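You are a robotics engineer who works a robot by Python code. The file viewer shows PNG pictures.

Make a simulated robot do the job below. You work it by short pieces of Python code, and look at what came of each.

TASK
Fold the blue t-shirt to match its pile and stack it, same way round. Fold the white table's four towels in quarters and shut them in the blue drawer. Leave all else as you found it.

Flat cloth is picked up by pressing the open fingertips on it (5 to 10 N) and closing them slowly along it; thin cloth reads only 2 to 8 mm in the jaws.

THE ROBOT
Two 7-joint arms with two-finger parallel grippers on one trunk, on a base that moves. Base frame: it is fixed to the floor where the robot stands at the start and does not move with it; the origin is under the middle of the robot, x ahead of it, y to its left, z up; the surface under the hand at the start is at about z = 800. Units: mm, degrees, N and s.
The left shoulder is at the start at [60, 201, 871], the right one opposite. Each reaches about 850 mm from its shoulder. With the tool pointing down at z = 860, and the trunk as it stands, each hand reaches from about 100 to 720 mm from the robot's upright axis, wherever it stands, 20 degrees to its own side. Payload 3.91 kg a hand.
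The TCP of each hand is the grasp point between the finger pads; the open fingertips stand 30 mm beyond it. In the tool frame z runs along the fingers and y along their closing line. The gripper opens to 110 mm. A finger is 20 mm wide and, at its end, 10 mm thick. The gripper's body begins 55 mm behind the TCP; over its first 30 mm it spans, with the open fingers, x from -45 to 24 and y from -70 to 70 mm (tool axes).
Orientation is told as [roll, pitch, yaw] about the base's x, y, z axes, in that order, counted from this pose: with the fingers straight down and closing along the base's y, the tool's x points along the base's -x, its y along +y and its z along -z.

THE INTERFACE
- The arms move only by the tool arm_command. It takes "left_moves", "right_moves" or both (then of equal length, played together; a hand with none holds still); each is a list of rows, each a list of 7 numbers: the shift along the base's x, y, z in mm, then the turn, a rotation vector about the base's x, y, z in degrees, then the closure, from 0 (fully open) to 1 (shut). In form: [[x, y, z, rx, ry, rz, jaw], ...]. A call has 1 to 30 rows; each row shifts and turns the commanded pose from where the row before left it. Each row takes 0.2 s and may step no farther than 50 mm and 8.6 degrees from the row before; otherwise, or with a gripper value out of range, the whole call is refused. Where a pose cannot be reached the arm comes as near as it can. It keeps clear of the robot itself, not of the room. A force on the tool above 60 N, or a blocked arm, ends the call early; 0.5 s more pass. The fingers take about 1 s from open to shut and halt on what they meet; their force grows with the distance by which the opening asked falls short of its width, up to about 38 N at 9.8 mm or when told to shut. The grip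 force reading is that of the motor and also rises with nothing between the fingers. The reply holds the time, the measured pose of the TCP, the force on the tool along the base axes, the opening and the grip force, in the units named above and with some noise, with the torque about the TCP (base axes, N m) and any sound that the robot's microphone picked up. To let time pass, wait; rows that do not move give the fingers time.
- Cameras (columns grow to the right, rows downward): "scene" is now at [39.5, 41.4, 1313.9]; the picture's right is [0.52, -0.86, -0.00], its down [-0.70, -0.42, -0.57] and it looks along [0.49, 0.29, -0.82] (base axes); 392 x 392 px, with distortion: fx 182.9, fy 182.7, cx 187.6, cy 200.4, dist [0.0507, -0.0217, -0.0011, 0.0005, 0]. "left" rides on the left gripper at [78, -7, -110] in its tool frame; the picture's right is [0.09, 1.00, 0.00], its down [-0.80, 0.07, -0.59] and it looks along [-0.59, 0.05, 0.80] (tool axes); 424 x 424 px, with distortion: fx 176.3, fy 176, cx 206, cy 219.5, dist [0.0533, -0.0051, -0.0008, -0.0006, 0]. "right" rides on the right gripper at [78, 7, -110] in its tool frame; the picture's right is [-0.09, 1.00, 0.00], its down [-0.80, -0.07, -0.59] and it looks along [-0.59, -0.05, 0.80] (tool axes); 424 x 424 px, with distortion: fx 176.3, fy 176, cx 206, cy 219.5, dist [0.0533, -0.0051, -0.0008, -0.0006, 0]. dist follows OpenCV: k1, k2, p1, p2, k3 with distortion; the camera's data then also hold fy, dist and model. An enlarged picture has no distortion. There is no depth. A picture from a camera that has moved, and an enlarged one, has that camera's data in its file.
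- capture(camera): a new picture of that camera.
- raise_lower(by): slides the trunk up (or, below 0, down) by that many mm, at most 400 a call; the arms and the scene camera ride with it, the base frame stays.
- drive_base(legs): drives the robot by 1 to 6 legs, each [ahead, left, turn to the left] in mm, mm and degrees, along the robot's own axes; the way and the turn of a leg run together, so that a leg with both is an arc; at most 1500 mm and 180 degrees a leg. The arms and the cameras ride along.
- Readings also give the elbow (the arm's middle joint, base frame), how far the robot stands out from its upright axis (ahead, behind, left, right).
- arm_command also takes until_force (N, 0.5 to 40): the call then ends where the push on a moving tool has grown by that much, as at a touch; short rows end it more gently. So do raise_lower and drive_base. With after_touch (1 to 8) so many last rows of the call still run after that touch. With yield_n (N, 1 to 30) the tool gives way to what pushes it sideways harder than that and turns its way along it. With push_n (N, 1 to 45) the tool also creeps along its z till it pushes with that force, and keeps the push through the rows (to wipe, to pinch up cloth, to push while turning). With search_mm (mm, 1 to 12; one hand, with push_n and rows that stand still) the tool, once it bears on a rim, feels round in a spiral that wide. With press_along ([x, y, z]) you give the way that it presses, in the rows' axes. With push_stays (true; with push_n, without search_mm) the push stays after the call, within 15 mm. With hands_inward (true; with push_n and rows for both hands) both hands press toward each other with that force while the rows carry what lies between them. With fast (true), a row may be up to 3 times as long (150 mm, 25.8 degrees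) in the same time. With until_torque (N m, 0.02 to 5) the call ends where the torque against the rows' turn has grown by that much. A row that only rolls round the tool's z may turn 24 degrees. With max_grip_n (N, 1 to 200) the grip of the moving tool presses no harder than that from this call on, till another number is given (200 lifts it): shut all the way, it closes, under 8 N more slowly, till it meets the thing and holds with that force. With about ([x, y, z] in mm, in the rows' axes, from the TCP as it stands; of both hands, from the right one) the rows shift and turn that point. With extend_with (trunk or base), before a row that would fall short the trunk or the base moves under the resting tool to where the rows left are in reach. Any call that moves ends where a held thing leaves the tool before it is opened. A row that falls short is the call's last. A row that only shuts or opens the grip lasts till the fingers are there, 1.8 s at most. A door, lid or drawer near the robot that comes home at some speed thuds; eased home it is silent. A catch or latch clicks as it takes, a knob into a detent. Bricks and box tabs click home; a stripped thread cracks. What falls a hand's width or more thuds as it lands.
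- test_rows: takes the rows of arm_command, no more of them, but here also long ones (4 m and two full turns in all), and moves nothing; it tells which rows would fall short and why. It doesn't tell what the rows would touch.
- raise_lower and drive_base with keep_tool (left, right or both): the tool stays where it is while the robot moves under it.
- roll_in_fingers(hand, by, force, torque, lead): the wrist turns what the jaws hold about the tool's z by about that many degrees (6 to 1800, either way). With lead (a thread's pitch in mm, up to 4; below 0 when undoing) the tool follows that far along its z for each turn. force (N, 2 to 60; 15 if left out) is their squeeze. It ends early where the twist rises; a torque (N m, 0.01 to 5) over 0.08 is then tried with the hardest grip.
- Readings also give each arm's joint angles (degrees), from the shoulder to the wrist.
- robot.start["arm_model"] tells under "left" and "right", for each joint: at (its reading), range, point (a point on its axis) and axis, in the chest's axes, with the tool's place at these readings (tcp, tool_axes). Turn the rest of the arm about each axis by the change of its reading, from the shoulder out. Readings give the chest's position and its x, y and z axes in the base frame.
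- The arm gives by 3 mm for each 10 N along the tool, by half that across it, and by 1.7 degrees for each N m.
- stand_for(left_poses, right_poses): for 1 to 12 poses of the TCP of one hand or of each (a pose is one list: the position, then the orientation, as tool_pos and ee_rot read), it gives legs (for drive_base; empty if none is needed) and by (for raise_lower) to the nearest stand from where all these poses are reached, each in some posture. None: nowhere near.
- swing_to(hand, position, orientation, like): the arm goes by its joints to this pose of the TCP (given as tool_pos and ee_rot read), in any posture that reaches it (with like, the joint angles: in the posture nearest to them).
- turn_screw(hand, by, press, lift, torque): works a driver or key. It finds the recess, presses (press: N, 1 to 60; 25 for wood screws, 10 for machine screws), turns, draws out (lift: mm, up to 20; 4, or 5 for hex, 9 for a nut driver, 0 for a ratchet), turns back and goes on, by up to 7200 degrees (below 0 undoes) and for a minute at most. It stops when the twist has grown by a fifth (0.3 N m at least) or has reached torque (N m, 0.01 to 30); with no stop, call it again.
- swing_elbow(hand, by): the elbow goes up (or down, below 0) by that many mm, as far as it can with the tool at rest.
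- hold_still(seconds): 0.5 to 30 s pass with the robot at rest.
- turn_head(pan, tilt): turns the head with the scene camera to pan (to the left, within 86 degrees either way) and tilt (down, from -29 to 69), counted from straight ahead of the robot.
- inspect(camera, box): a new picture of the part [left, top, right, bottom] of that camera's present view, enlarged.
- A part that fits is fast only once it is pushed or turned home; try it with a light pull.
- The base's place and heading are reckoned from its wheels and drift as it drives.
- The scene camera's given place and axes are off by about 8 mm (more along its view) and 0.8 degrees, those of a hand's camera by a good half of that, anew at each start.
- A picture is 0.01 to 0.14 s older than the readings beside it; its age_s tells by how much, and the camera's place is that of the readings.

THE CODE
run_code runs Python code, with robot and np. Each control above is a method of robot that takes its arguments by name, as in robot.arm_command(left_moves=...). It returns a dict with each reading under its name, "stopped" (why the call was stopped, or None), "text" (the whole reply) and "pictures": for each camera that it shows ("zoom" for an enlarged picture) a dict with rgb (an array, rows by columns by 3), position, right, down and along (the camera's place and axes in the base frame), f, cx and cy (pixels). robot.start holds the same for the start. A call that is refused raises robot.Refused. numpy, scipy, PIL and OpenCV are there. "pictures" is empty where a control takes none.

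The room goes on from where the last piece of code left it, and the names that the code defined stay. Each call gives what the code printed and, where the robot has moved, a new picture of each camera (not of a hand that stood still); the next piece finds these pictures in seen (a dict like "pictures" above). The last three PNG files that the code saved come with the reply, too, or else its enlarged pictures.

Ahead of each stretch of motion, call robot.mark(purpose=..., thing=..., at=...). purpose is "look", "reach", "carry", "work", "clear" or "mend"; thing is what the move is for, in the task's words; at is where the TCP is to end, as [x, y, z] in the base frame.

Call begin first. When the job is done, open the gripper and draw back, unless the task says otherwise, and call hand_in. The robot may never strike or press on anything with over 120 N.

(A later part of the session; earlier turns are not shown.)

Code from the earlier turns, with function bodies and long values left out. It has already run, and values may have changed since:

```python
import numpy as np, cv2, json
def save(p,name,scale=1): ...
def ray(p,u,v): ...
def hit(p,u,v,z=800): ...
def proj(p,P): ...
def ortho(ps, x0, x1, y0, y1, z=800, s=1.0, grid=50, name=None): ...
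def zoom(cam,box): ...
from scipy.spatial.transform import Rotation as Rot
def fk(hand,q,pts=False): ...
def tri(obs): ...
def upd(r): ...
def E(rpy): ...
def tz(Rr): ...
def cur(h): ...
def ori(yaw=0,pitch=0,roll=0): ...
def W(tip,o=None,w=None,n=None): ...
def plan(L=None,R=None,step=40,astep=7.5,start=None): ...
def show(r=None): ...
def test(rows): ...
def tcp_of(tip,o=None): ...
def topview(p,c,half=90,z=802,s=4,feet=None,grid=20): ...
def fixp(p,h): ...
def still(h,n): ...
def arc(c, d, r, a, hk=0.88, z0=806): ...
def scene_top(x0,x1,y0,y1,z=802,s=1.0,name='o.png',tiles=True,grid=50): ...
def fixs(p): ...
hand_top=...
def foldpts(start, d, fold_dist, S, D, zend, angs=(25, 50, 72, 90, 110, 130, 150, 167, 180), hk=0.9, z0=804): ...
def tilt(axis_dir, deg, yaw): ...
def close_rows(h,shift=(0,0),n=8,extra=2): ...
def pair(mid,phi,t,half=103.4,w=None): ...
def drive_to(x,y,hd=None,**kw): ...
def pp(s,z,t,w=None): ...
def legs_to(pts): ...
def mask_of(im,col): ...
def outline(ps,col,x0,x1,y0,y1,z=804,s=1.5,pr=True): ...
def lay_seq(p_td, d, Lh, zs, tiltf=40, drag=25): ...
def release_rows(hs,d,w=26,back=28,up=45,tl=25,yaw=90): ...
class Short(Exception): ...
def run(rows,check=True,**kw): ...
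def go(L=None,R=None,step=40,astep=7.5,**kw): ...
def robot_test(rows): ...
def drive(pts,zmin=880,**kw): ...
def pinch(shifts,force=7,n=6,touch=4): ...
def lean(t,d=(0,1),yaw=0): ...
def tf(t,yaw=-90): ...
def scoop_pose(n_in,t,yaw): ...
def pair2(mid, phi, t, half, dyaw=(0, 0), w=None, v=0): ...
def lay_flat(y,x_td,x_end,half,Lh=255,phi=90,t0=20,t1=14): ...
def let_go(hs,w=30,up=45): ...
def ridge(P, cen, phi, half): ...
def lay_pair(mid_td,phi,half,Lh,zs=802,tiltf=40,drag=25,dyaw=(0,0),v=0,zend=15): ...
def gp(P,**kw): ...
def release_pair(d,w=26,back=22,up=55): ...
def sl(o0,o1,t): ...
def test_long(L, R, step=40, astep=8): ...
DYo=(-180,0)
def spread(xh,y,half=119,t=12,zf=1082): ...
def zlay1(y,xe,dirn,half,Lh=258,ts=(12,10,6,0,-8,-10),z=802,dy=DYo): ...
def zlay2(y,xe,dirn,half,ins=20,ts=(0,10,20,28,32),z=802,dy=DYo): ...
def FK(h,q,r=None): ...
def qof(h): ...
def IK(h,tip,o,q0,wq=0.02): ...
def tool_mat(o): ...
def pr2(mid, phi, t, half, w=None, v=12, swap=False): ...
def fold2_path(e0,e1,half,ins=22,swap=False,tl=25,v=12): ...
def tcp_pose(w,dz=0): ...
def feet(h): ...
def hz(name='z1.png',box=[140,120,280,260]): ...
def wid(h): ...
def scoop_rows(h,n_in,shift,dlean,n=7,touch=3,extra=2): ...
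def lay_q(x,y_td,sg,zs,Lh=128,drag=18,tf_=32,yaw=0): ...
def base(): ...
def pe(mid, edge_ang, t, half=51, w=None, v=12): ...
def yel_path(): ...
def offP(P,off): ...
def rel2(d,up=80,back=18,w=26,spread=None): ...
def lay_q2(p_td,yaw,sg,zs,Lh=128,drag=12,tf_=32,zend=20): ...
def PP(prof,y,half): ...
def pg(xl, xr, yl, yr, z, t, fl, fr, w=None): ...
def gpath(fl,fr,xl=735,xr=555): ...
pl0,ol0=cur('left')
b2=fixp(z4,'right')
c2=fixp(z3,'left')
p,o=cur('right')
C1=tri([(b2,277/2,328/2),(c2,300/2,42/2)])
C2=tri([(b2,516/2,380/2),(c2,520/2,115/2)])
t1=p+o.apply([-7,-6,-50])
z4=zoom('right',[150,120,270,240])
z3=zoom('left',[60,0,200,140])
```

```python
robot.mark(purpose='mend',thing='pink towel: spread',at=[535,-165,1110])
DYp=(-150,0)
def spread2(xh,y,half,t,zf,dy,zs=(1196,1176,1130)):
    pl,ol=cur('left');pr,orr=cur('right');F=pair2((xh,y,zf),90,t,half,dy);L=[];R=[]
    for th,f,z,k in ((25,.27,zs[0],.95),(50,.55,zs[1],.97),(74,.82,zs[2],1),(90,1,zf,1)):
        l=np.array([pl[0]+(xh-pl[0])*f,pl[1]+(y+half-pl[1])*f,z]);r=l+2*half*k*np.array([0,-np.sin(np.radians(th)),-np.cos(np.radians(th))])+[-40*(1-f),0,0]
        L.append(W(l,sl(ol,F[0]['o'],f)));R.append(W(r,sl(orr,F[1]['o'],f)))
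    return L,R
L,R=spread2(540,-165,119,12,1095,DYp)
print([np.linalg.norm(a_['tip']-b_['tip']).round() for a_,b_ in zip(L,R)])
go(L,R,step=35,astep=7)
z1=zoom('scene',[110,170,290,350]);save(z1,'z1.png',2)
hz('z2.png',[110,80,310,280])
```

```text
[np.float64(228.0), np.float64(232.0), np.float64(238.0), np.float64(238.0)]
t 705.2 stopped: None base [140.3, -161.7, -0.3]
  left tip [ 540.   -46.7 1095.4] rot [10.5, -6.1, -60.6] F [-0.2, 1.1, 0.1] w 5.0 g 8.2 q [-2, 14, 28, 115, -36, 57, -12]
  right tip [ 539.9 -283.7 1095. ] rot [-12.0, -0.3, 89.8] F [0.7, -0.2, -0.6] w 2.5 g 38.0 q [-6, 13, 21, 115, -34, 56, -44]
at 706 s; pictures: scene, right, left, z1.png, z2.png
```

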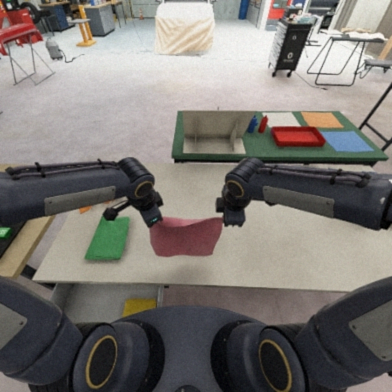

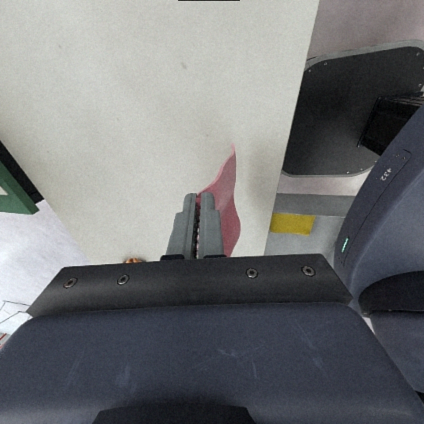

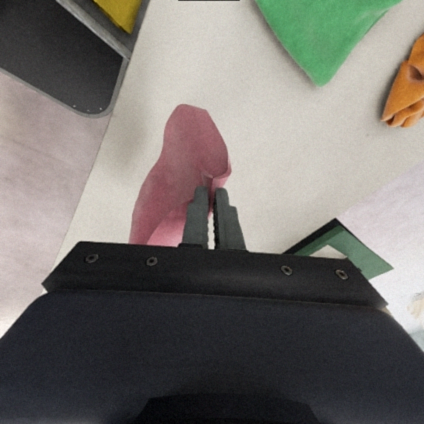

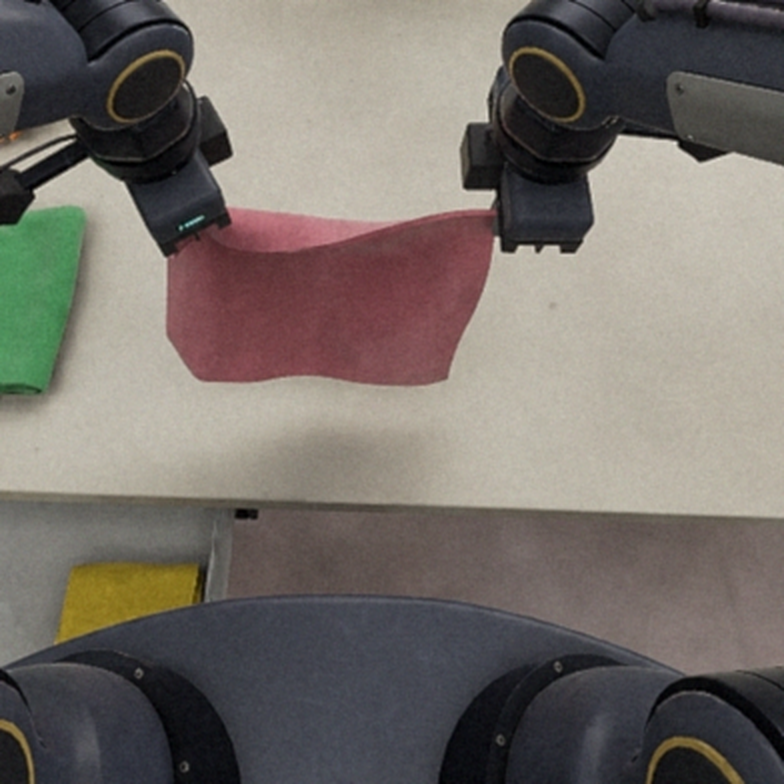

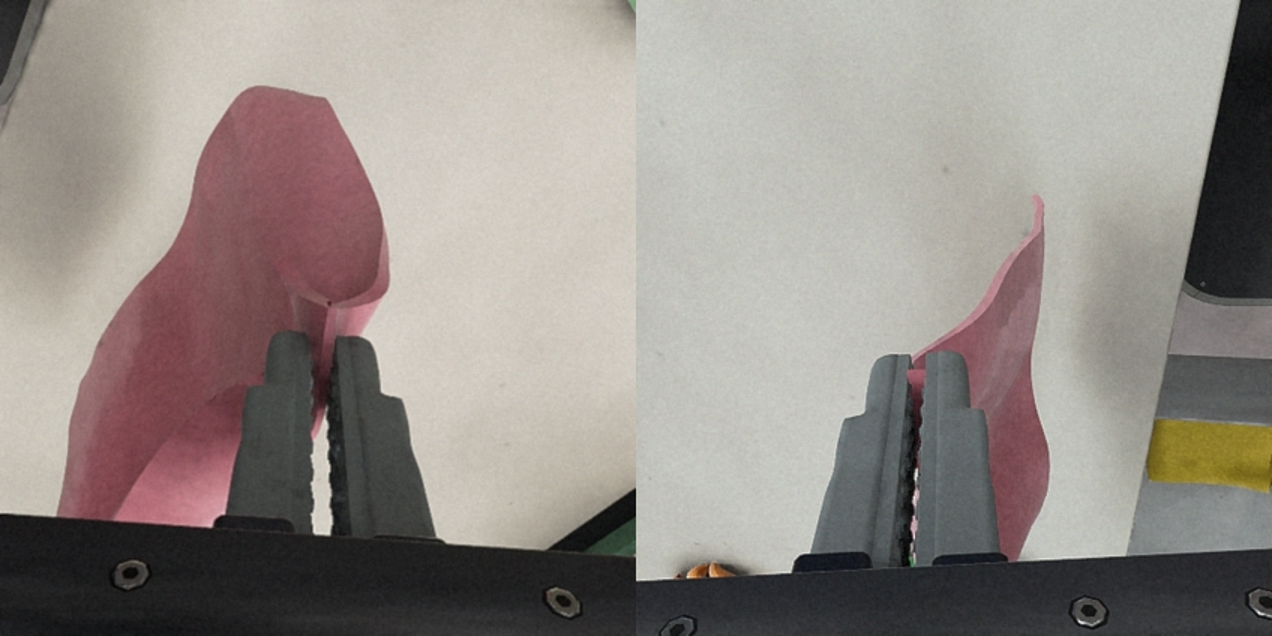

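```python
robot.mark(purpose='mend',thing='pink towel: lay the lower half',at=[730,-165,935])
DYp=(-128,0)
def PQ(prof,y,half,dy,dzl=0,dxl=0):
    P=[pair2((x,y,z),90,t,half,dy) for x,z,t in prof]
    for p_ in P: p_[0]['tip']=p_[0]['tip']+[dxl,0,dzl]
    return [p_[0] for p_ in P],[p_[1] for p_ in P]
prof=[(538,1082,12),(552,1062,11),(585,1042,8),(635,1000,2),(690,952,-4),(728,912,-6)]
go(*PQ(prof,-165,124,DYp,-16),step=28,astep=6)
scene_top(450,850,-360,40,z=803,s=2)
hand_top((610,-60),(610,-270),half=120,z=803,s=2.5)
z1=zoom('scene',[120,170,280,330]);save(z1,'z1.png',2)
```

```text
t 710.0 stopped: None base [140.3, -161.7, -0.3]
  left tip [728.3 -41.8 896.2] rot [-3.9, 5.0, -38.2] F [0.1, -1.4, -0.2] w 5.0 g 7.3 q [2, 66, 18, 62, -39, 68, -10]
  right tip [ 728.1 -289.2  912. ] rot [6.0, -0.1, 90.0] F [0.8, 1.3, 0.3] w 2.5 g 37.9 q [1, 64, 16, 63, -36, 68, -64]
at 710 s; pictures: scene, right, left, o.png, o1.png, z1.png
```

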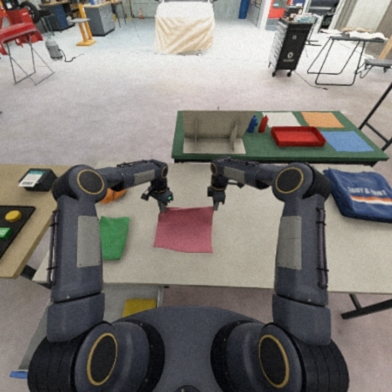

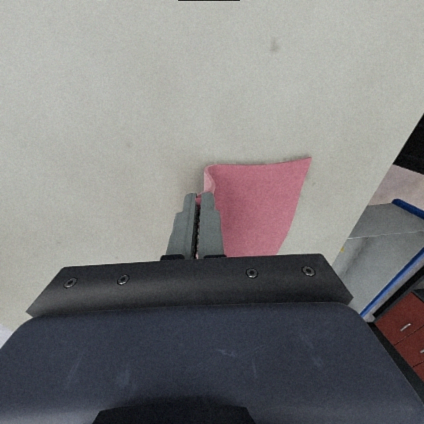

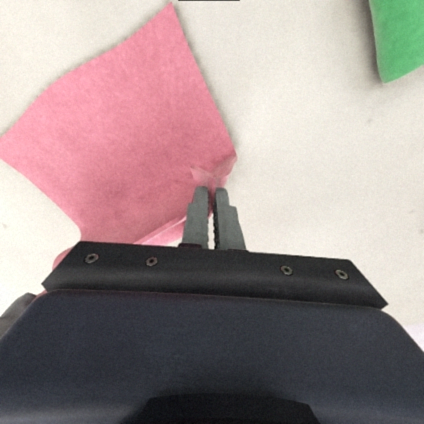

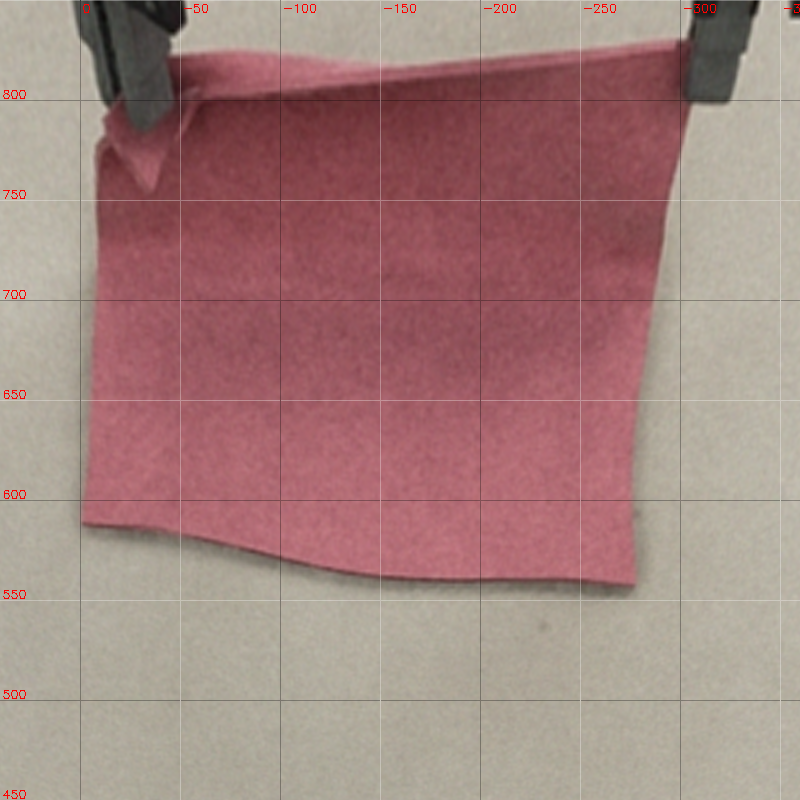

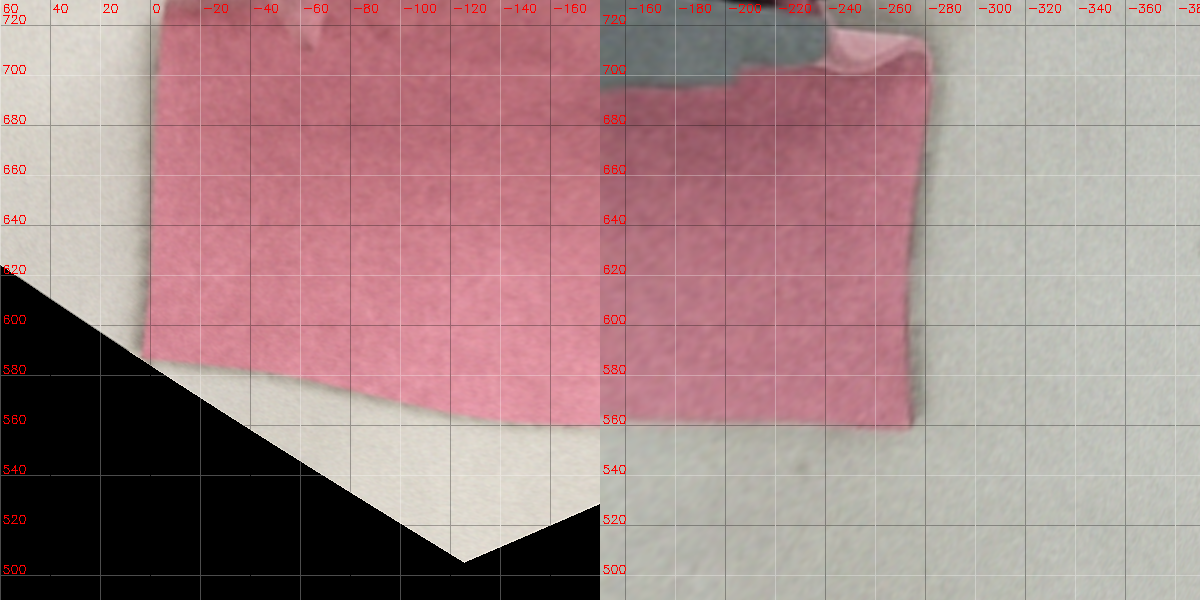

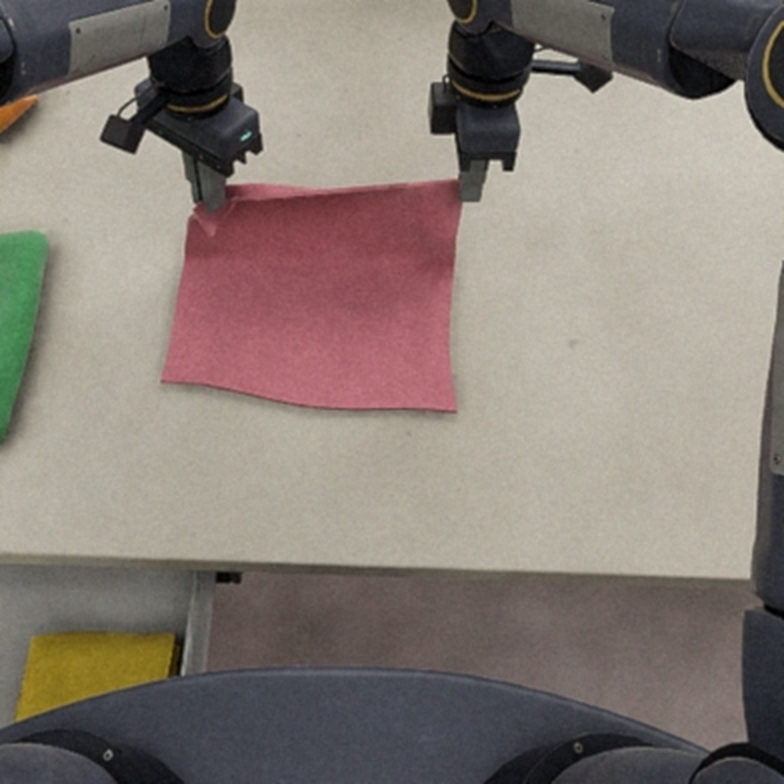

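```python
robot.mark(purpose='mend',thing='pink towel: first fold',at=[585,-146,845])
Lp=[(715,-38,900,0),(685,-34,893,7),(652,-30,873,13),(627,-26,845,18),(613,-24,820,21)]
Rp=[(692,-282,912,0),(655,-277,903,7),(618,-272,880,13),(592,-268,848,18),(575,-266,817,21)]
L=[W((x,y,z),pair2((0,0,0),84,t,1,(-125,0))[0]['o']) for x,y,z,t in Lp];R=[W((x,y,z),pair2((0,0,0),84,t,1,(-125,0))[1]['o']) for x,y,z,t in Rp]
go(L,R,step=25,astep=6)
hand_top((640,-50),(630,-240),half=110,z=805,s=2.7)
hz('z1.png',[110,90,310,290])
z1=zoom('scene',[130,190,250,310]);save(z1,'z2.png',2)
```

```text
t 713.2 stopped: None base [140.3, -161.7, -0.3]
  left tip [613.4 -22.7 819.8] rot [12.5, -17.3, -42.8] F [-0.4, 1.1, 0.4] w 5.0 g 8.1 q [-1, 56, 1, 115, -125, 22, 80]
  right tip [ 575.  -265.1  817.4] rot [-21.0, 0.2, 83.9] F [0.1, -0.1, -0.4] w 2.5 g 37.7 q [-56, 79, -49, 120, -53, -22, 7]
at 713 s; pictures: scene, right, left, o1.png, z1.png, z2.png
```

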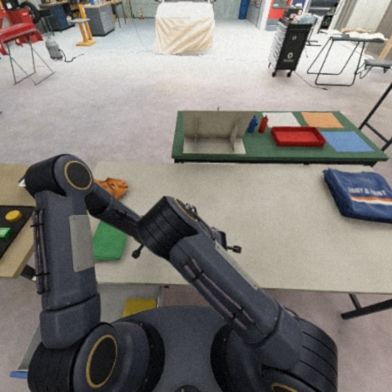

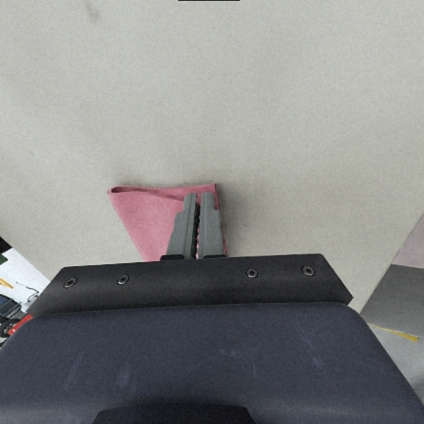

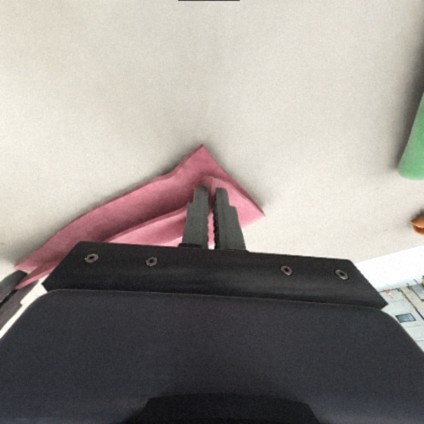

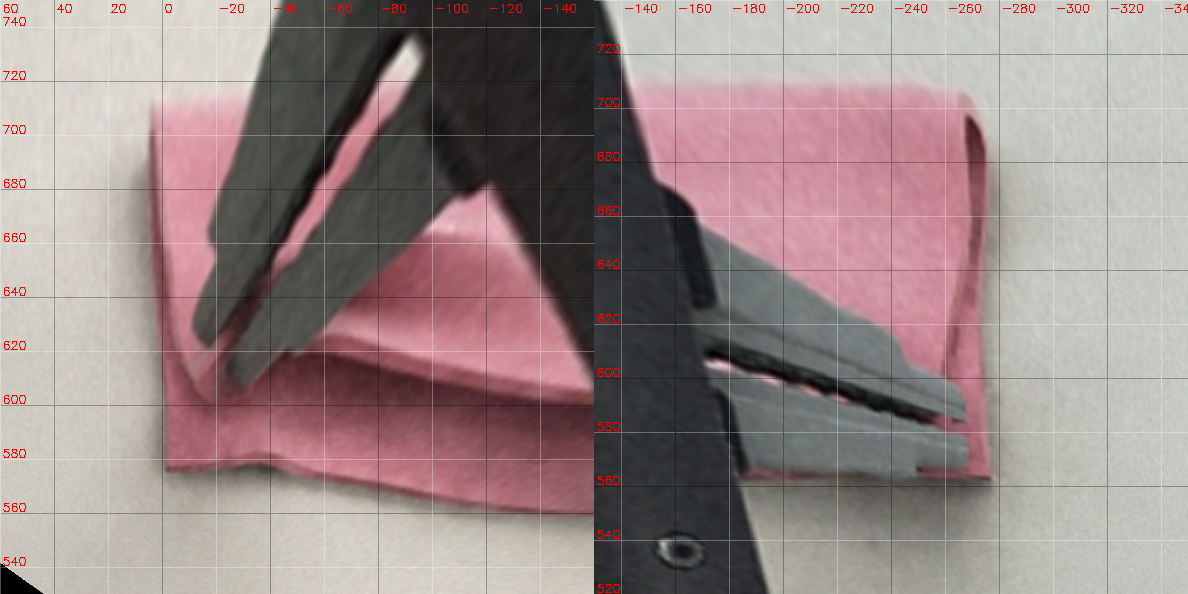

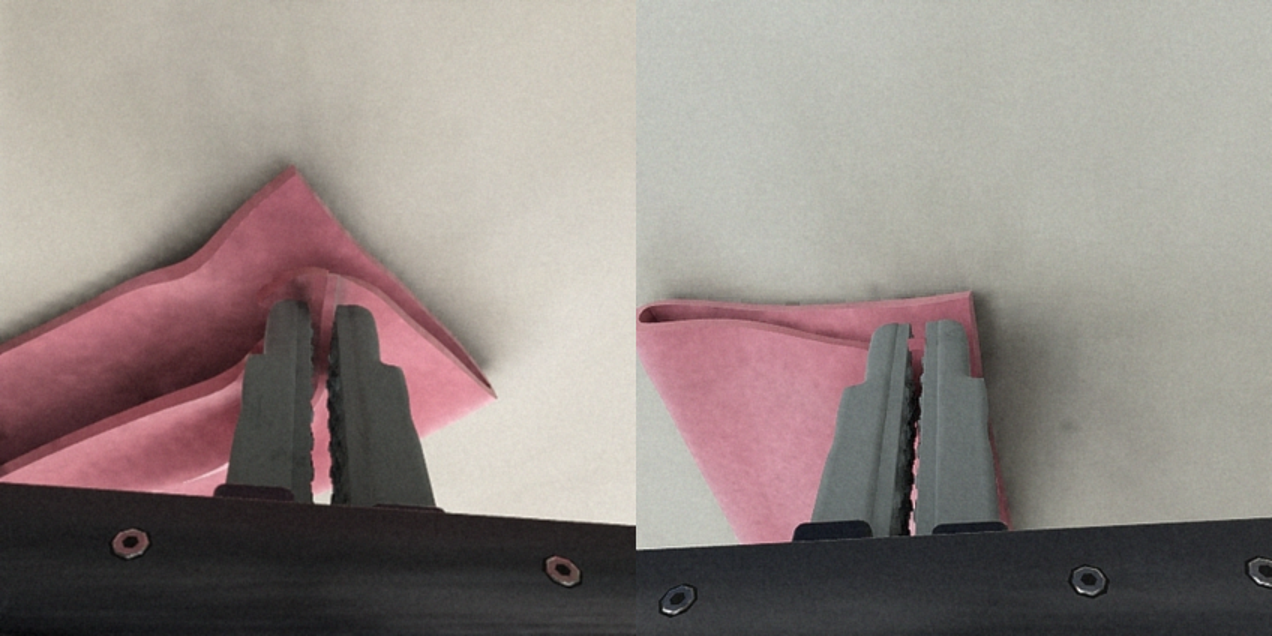

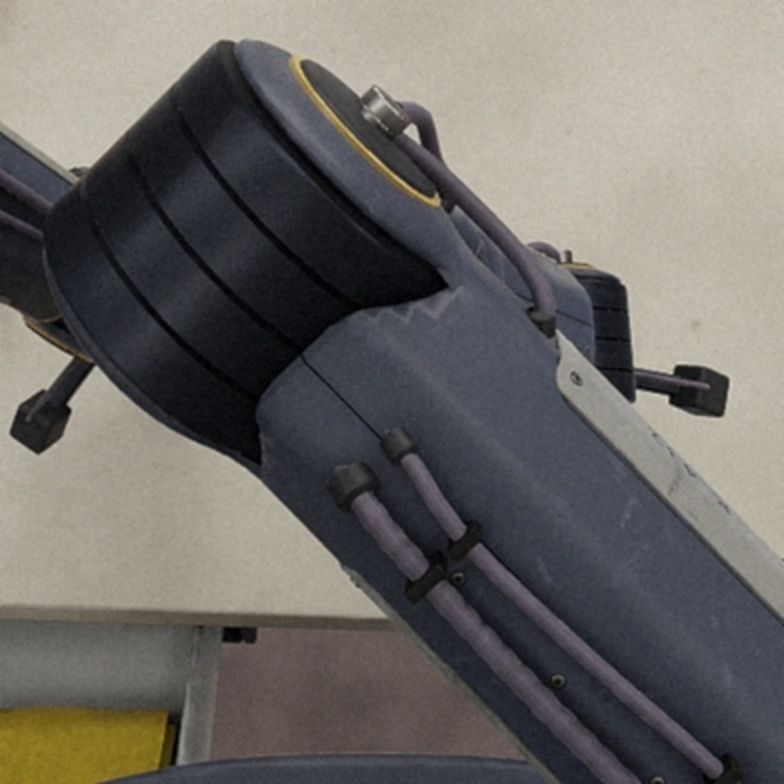

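```python
zl=zoom('left',[165,140,255,230]);save(zl,'z1.png',2)
zr=zoom('right',[150,170,250,270]);save(zr,'z2.png',2)
```

```text
at 713 s; pictures: z1.png, z2.png
```

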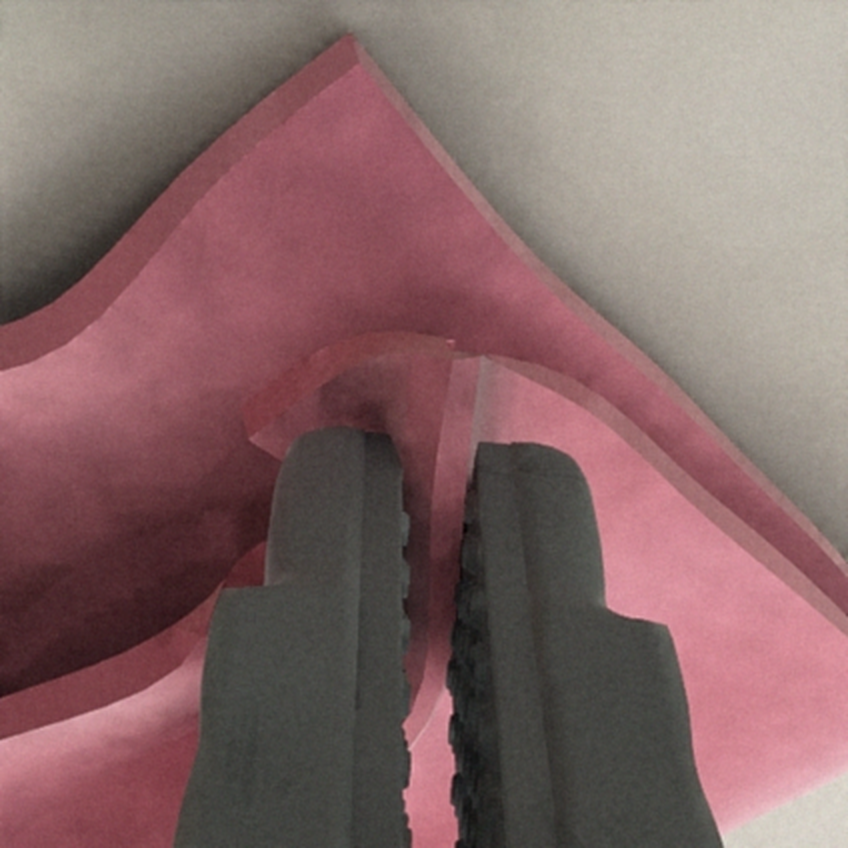

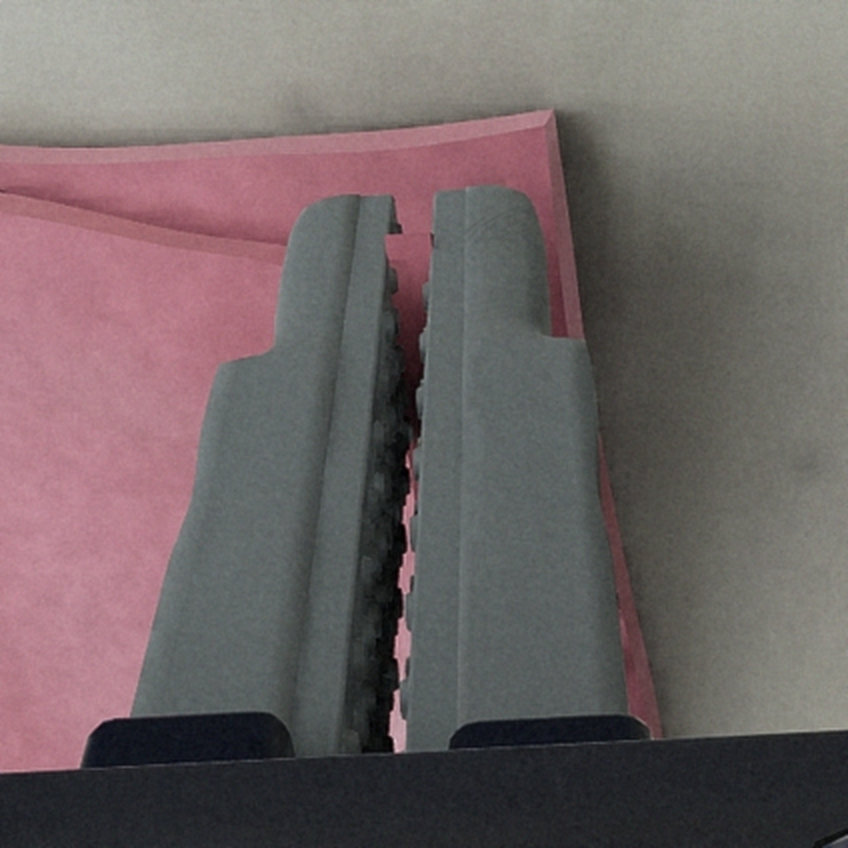

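```python
F=pair2((0,0,0),85,21,1,DYo)
go([W((609,-15,821),F[0]['o'])],[W((574,-269,816),F[1]['o'])],step=20,astep=8)
zl=zoom('left',[150,130,270,250]);save(zl,'z0.png',2)
robot.mark(purpose='clear',thing='pink towel',at=[580,-142,925])
out={}
for h in ('left','right'):
    p,o=cur(h);d3=np.array([-1.,0,0]);ax=np.cross([0,0,1.],d3);bk=10 if h=='right' else 0
    o1=Rot.from_rotvec(-ax*np.radians(5))*o;o2=Rot.from_rotvec(-ax*np.radians(19))*o
    out[h]=[W(p+[0,0,1.2],None,16),W(p+[0,0,2.4],None,28),W(p+[0,0,3.6],None,28),W(p+d3*bk+[0,0,20],o1,28,n=2),W(p+d3*5+[0,0,75],o2,30)]
go(out['left'],out['right'],step=30,astep=7)
hand_top((640,-70),(635,-210),half=110,z=805,s=2.7)
scene_top(480,800,-340,60,z=805,s=2)
```

```text
t 715.1 stopped: None base [140.3, -161.7, -0.3]
  left tip [608.8 -15.6 821.6] rot [20.9, 0.2, -95.3] F [-0.7, -1.1, 0.4] w 5.0 g 7.7 q [-13, 56, -13, 116, -141, 14, 49]
  right tip [ 574.5 -268.7  816.2] rot [-21.0, -0.1, 85.0] F [0.4, 2.2, 0.0] w 2.5 g 37.6 q [-56, 80, -50, 120, -52, -24, 5]
t 718.2 stopped: None base [140.3, -161.7, -0.3]
  left tip [604.9 -14.7 896.5] rot [1.9, -1.6, -94.6] F [0.1, 0.3, -0.2] w 31.0 g 0.1 q [-37, 55, -44, 105, -150, -34, 68]
  right tip [ 569.3 -269.7  890.6] rot [-2.0, 1.4, 85.2] F [0.2, 0.0, -0.3] w 30.5 g 0.0 q [-57, 69, -60, 110, -124, -41, 66]
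at 718 s; pictures: scene, right, left, z0.png, o1.png, o.png
```

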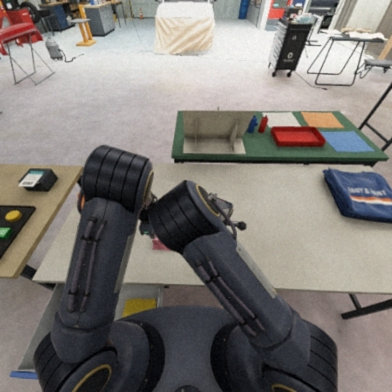

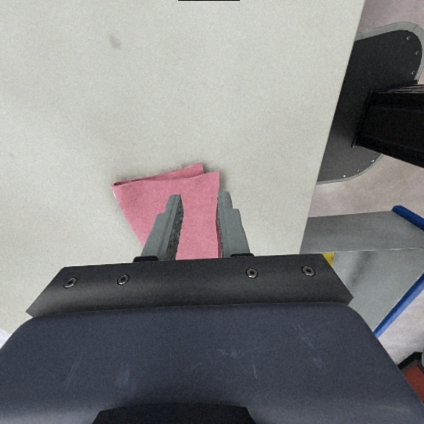

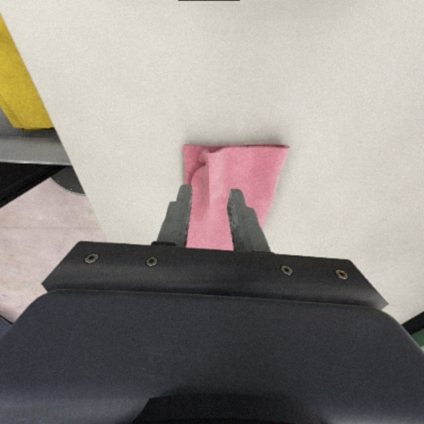

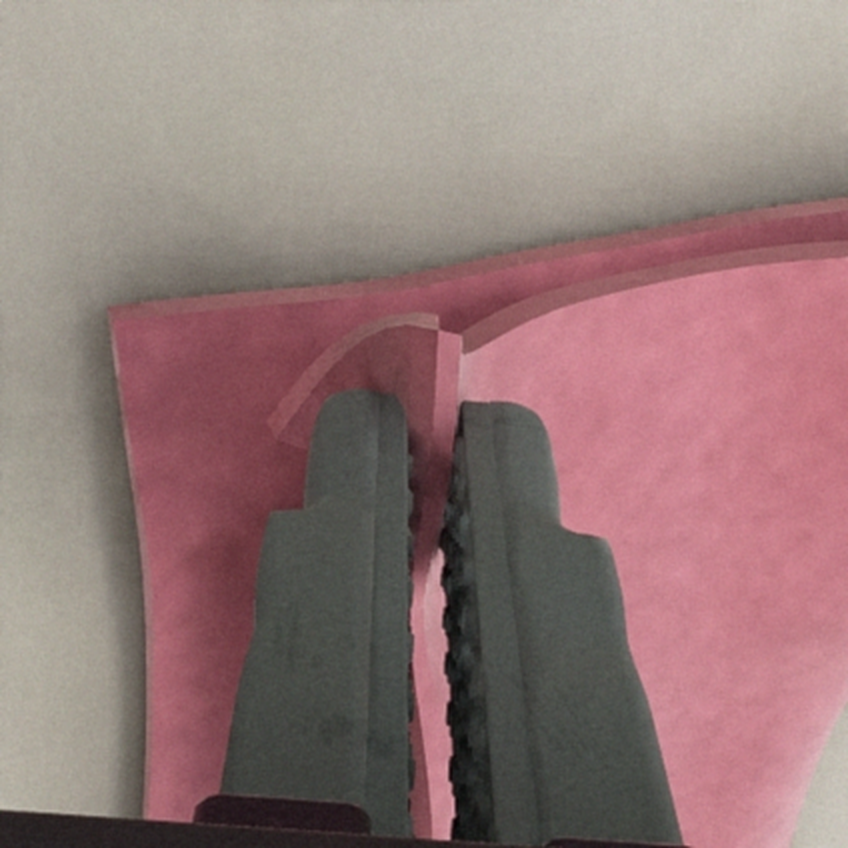

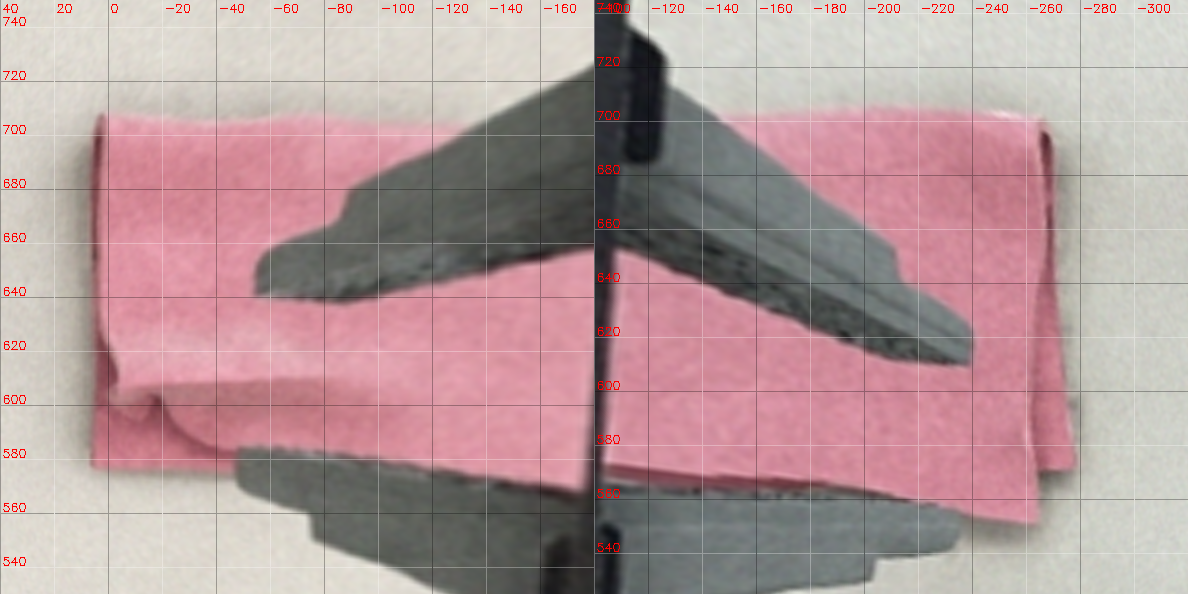

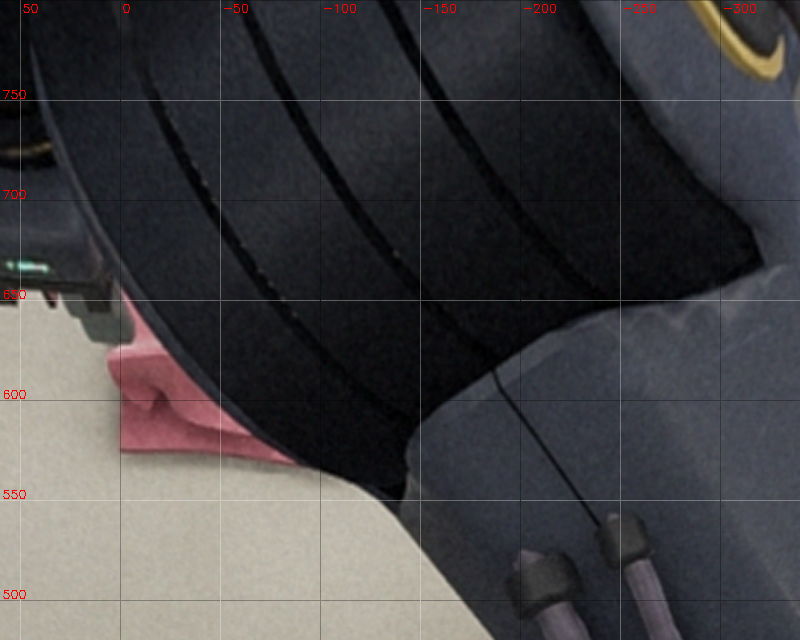

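```python
zl=zoom('left',[170,130,250,210]);save(zl,'z1.png',2)
zs=zoom('scene',[145,230,175,260]);save(zs,'z2.png',2)
```

```text
at 718 s; pictures: z1.png, z2.png
```

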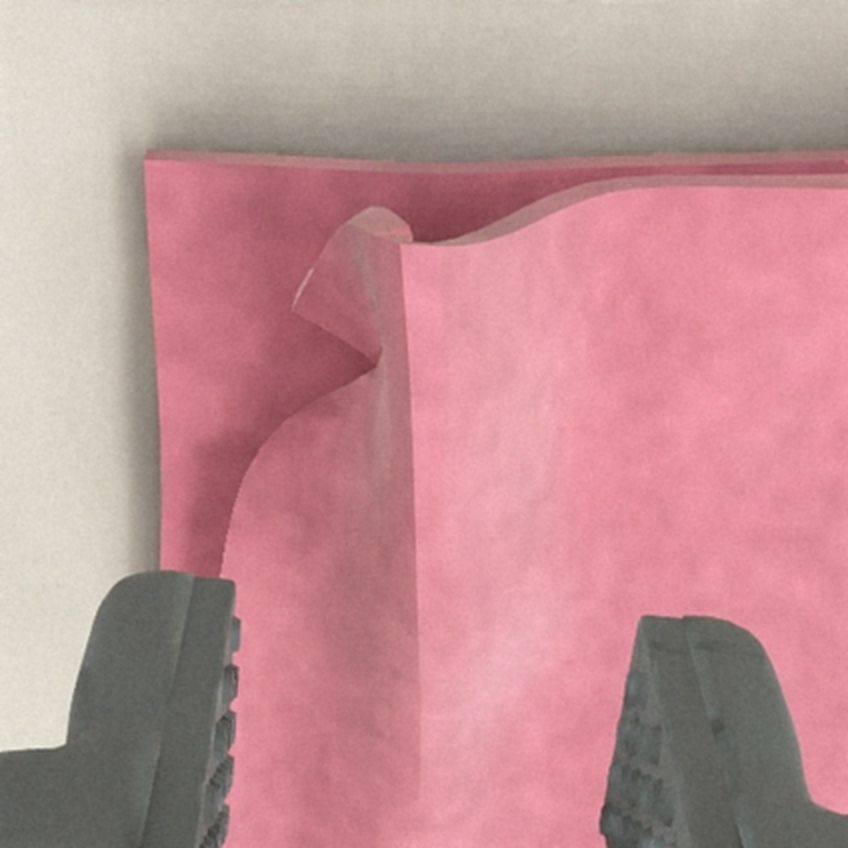

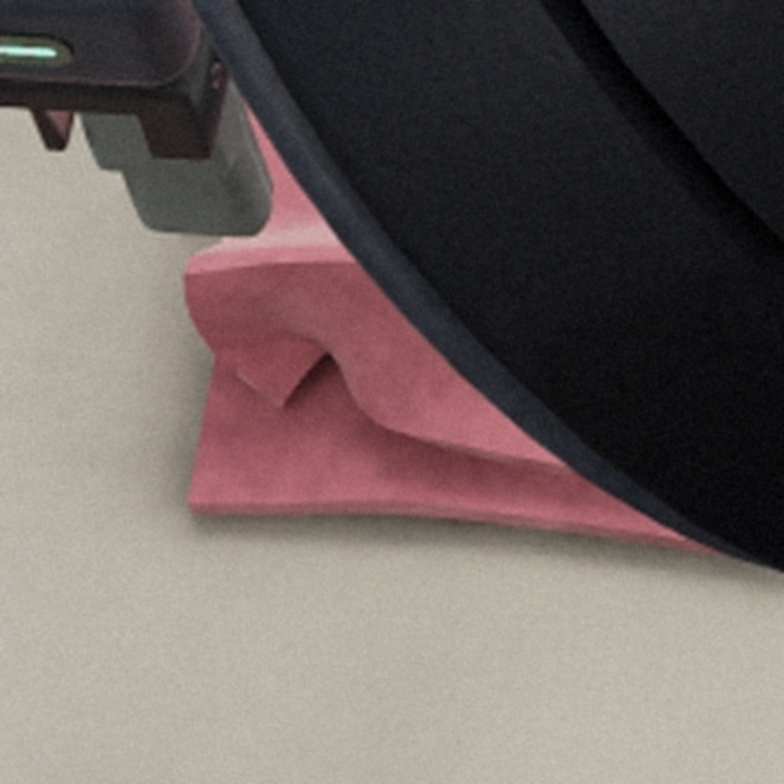

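```python
robot.mark(purpose='mend',thing='pink towel: smooth the corner',at=[612,-20,845])
o_=tf(4,-92)
go([W((612,-20,840),o_,36),W((612,-20,814),o_,36,n=2),W((612,-21,814),None,20),W((612,-22,814),None,8),W((612,-23,814),None,0),W((610,-20,832),None,0),W((608,-14,850),tf(12,-92),0),
    W((607,-13,851),None,16),W((606,-12,852),None,32),W((605,-11,853),None,34),W((610,-10,895),tf(4,-92),32)],None,step=25,astep=7)
zl=zoom('left',[150,110,290,250]);save(zl,'z1.png',2)
hand_top((640,-70),None,half=110,z=805,s=2.7)
```

```text
t 722.3 stopped: None base [140.3, -161.7, -0.3]
  left tip [609.5  -9.7 894.2] rot [4.1, 0.3, -92.1] F [-0.2, 0.5, -0.1] w 31.2 g 0.0 q [-37, 55, -43, 106, -153, -30, 73]
  right tip [ 569.3 -269.6  890.5] rot [-2.0, 1.3, 85.2] F [0.2, -0.5, -0.3] w 30.5 g 0.1 q [-57, 69, -60, 110, -124, -41, 66]
at 722 s; pictures: scene, left, z1.png, o1.png
```

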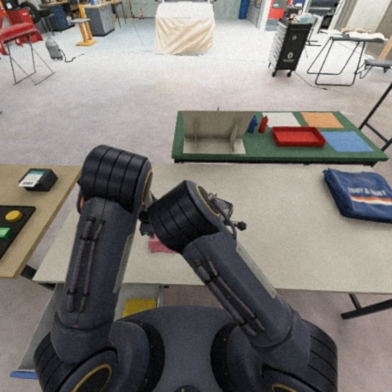

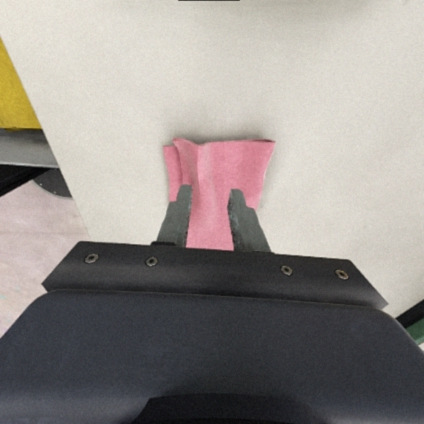

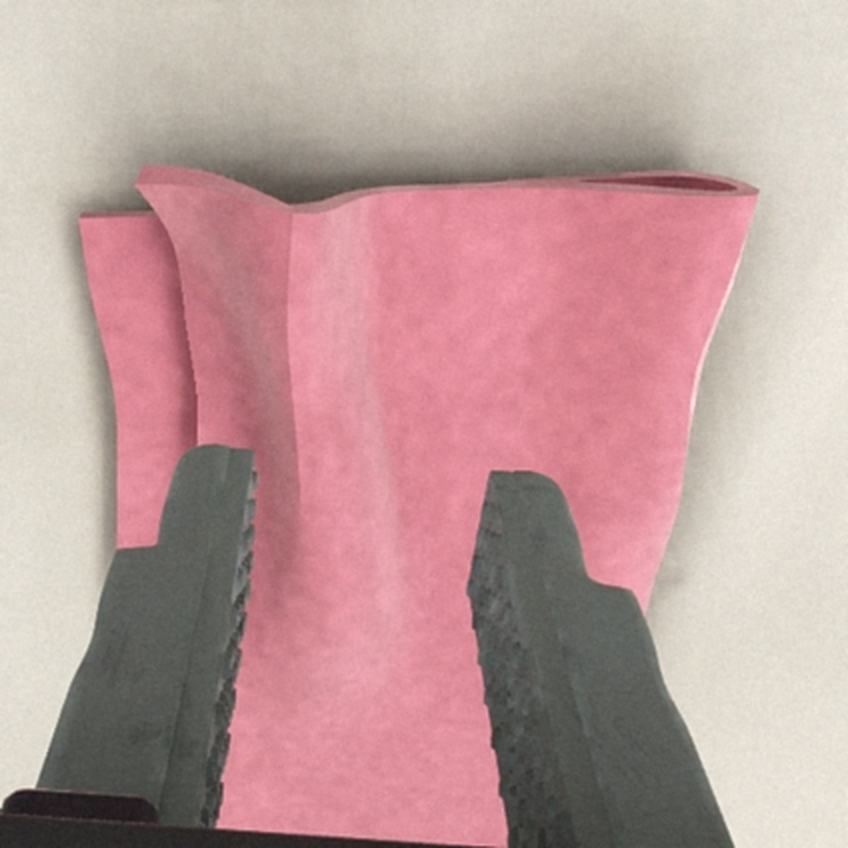

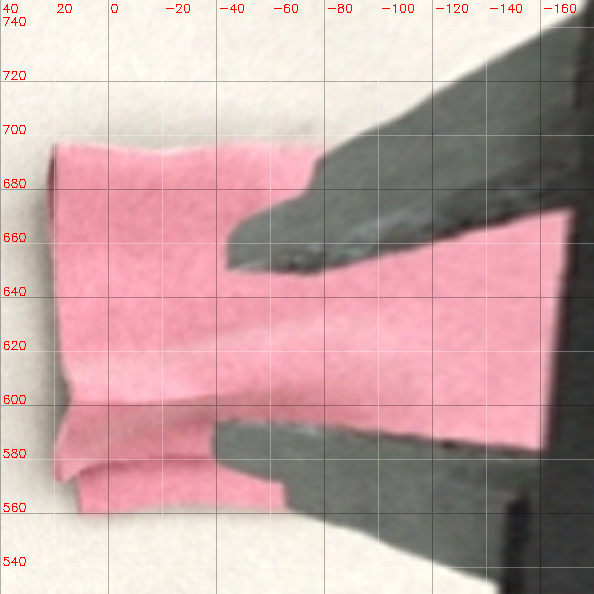

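```python
hand_top(None,(635,-200),half=110,z=805,s=3.5)
def fold_pts(e0,e1,ang,half,ins=12,v=12):
    e0=np.array(e0,float);e1=np.array(e1,float);D=np.linalg.norm(e1-e0);d=(e1-e0)/D
    return [pe((*(e0+d*s*D/280),z),ang,t,half,v=v) for s,z,t in [(47,866,-6),(76,895,-2),(120,912,4),(170,910,12),(215,886,19),(246,853,24),(280-ins,824,27)]]
A=pe((636,-252,885),0,-6,49)
print(IK('left',A[0]['tip'],A[0]['o'],np.array([-10,85,44,40,-56,85,-139.])))
print(IK('right',A[1]['tip'],A[1]['o'],np.array([-10,45,-10,115,-17,20,20.])))
```

```text
(array([ -17.,   90.,   41.,   35.,  -57.,   90., -133.]), np.float64(0.0), array([ 524.,  -55., 1179.]))
(array([-27.,  48., -19., 115., -15.,  11.,  29.]), np.float64(0.0), array([ 425., -334., 1399.]))
at 722 s; pictures: o1.png
```

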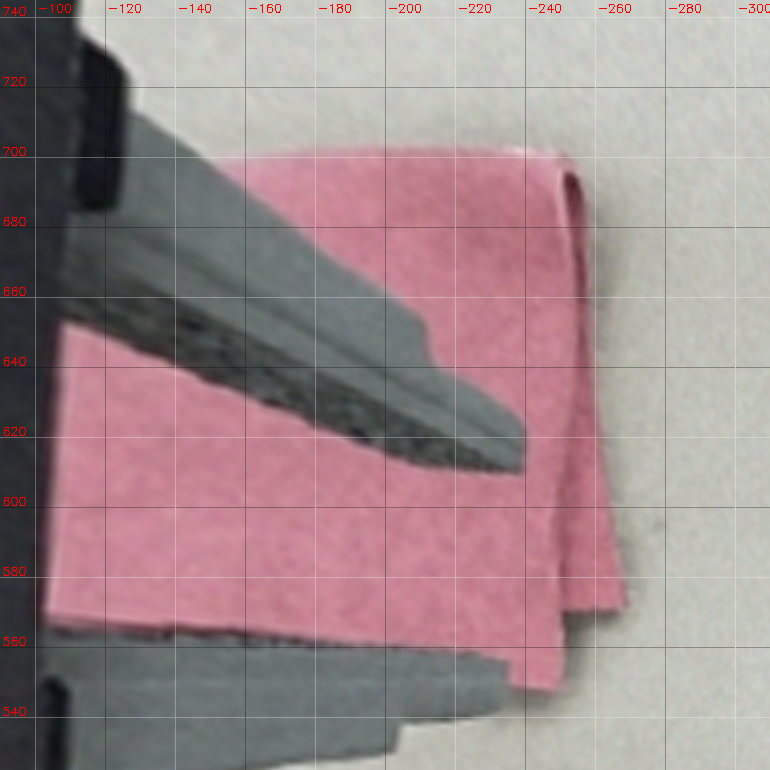

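```python
robot.mark(purpose='mend',thing='pink towel: right edge',at=[635,-255,840])
A=pe((634.5,-252,832),2.4,-5.5,48.8);A[0]['w']=30;A[1]['w']=40
print(A[0]['tip'],A[1]['tip'])
lk=IK('right',A[1]['tip']+[-15,-10,55],A[1]['o'],np.array([0,45,5,115,-30,20,20.]));print(lk)
pos,rot=tcp_pose(W(A[1]['tip']+[-15,-10,0],A[1]['o']),55)
r=upd(robot.swing_to(hand='right',position=pos,orientation=rot,like=list(map(float,lk[0]))));show(r)
om=sl(cur('left')[1],A[0]['o'],.8);tm=np.array([680,-170,890.])
lk=IK('left',tm,om,np.array([-5,80,41,50,-57,80,-110.]));print(lk)
pos,rot=tcp_pose(W(tm,om),0)
r=upd(robot.swing_to(hand='left',position=pos,orientation=rot,like=list(map(float,lk[0]))));show(r)
go([W(A[0]['tip']+[0,10,30],A[0]['o'],30),A[0]],[W(A[1]['tip']+[-8,-4,28],A[1]['o'],40),A[1]],step=40,astep=8)
hand_top((675,-240),(590,-245),half=60,z=806,s=5,fl=[(*A[0]['tip'][:2],2,30)],fr=[(*A[1]['tip'][:2],2,40)])
hz('z1.png',[130,110,290,270])
```

```text
[ 683.25719411 -249.9564681   832.        ] [ 585.74280589 -254.0435319   832.        ]
(array([-25.,  46., -17., 119., -27.,   9.,  36.]), np.float64(0.0), array([ 421., -351., 1404.]))
t 725.7 stopped: None base [140.3, -161.7, -0.3]
  left tip [609.6 -10.1 894.5] rot [4.2, 0.3, -92.2] F [-0.1, 0.5, 0.1] w 31.2 g 0.1 q [-37, 55, -43, 106, -153, -30, 73]
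  right tip [ 571.  -264.1  889.5] rot [5.4, -11.9, 1.2] F [0.3, -0.2, -0.3] w 30.5 g 0.0 q [-25, 45, -17, 119, -26, 10, 35]
(array([  -2.,   78.,   40.,   60.,  -58.,   80., -111.]), np.float64(0.0), array([ 531.,   50., 1218.]))
t 730.7 stopped: None base [140.3, -161.7, -0.3]
  left tip [ 680.1 -169.8  893. ] rot [-5.3, -8.7, -159.6] F [0.0, -0.7, -0.6] w 31.2 g 0.0 q [-3, 77, 38, 60, -55, 79, -112]
  right tip [ 571.1 -264.   889.5] rot [5.4, -11.9, 1.2] F [0.6, -0.5, -0.6] w 30.5 g 0.0 q [-26, 45, -17, 119, -26, 10, 35]
t 732.7 stopped: None base [140.3, -161.7, -0.3]
  left tip [ 683.5 -249.9  832.3] rot [-5.8, -11.7, -176.4] F [0.1, -1.1, -0.4] w 31.2 g 0.1 q [-15, 94, 39, 36, -58, 85, -131]
  right tip [ 585.8 -253.7  832.4] rot [6.0, -11.8, 1.1] F [0.6, 0.0, 0.0] w 39.5 g 0.1 q [-24, 56, -18, 114, -25, 3, 36]
at 733 s; pictures: scene, right, left, o1.png, z1.png
```

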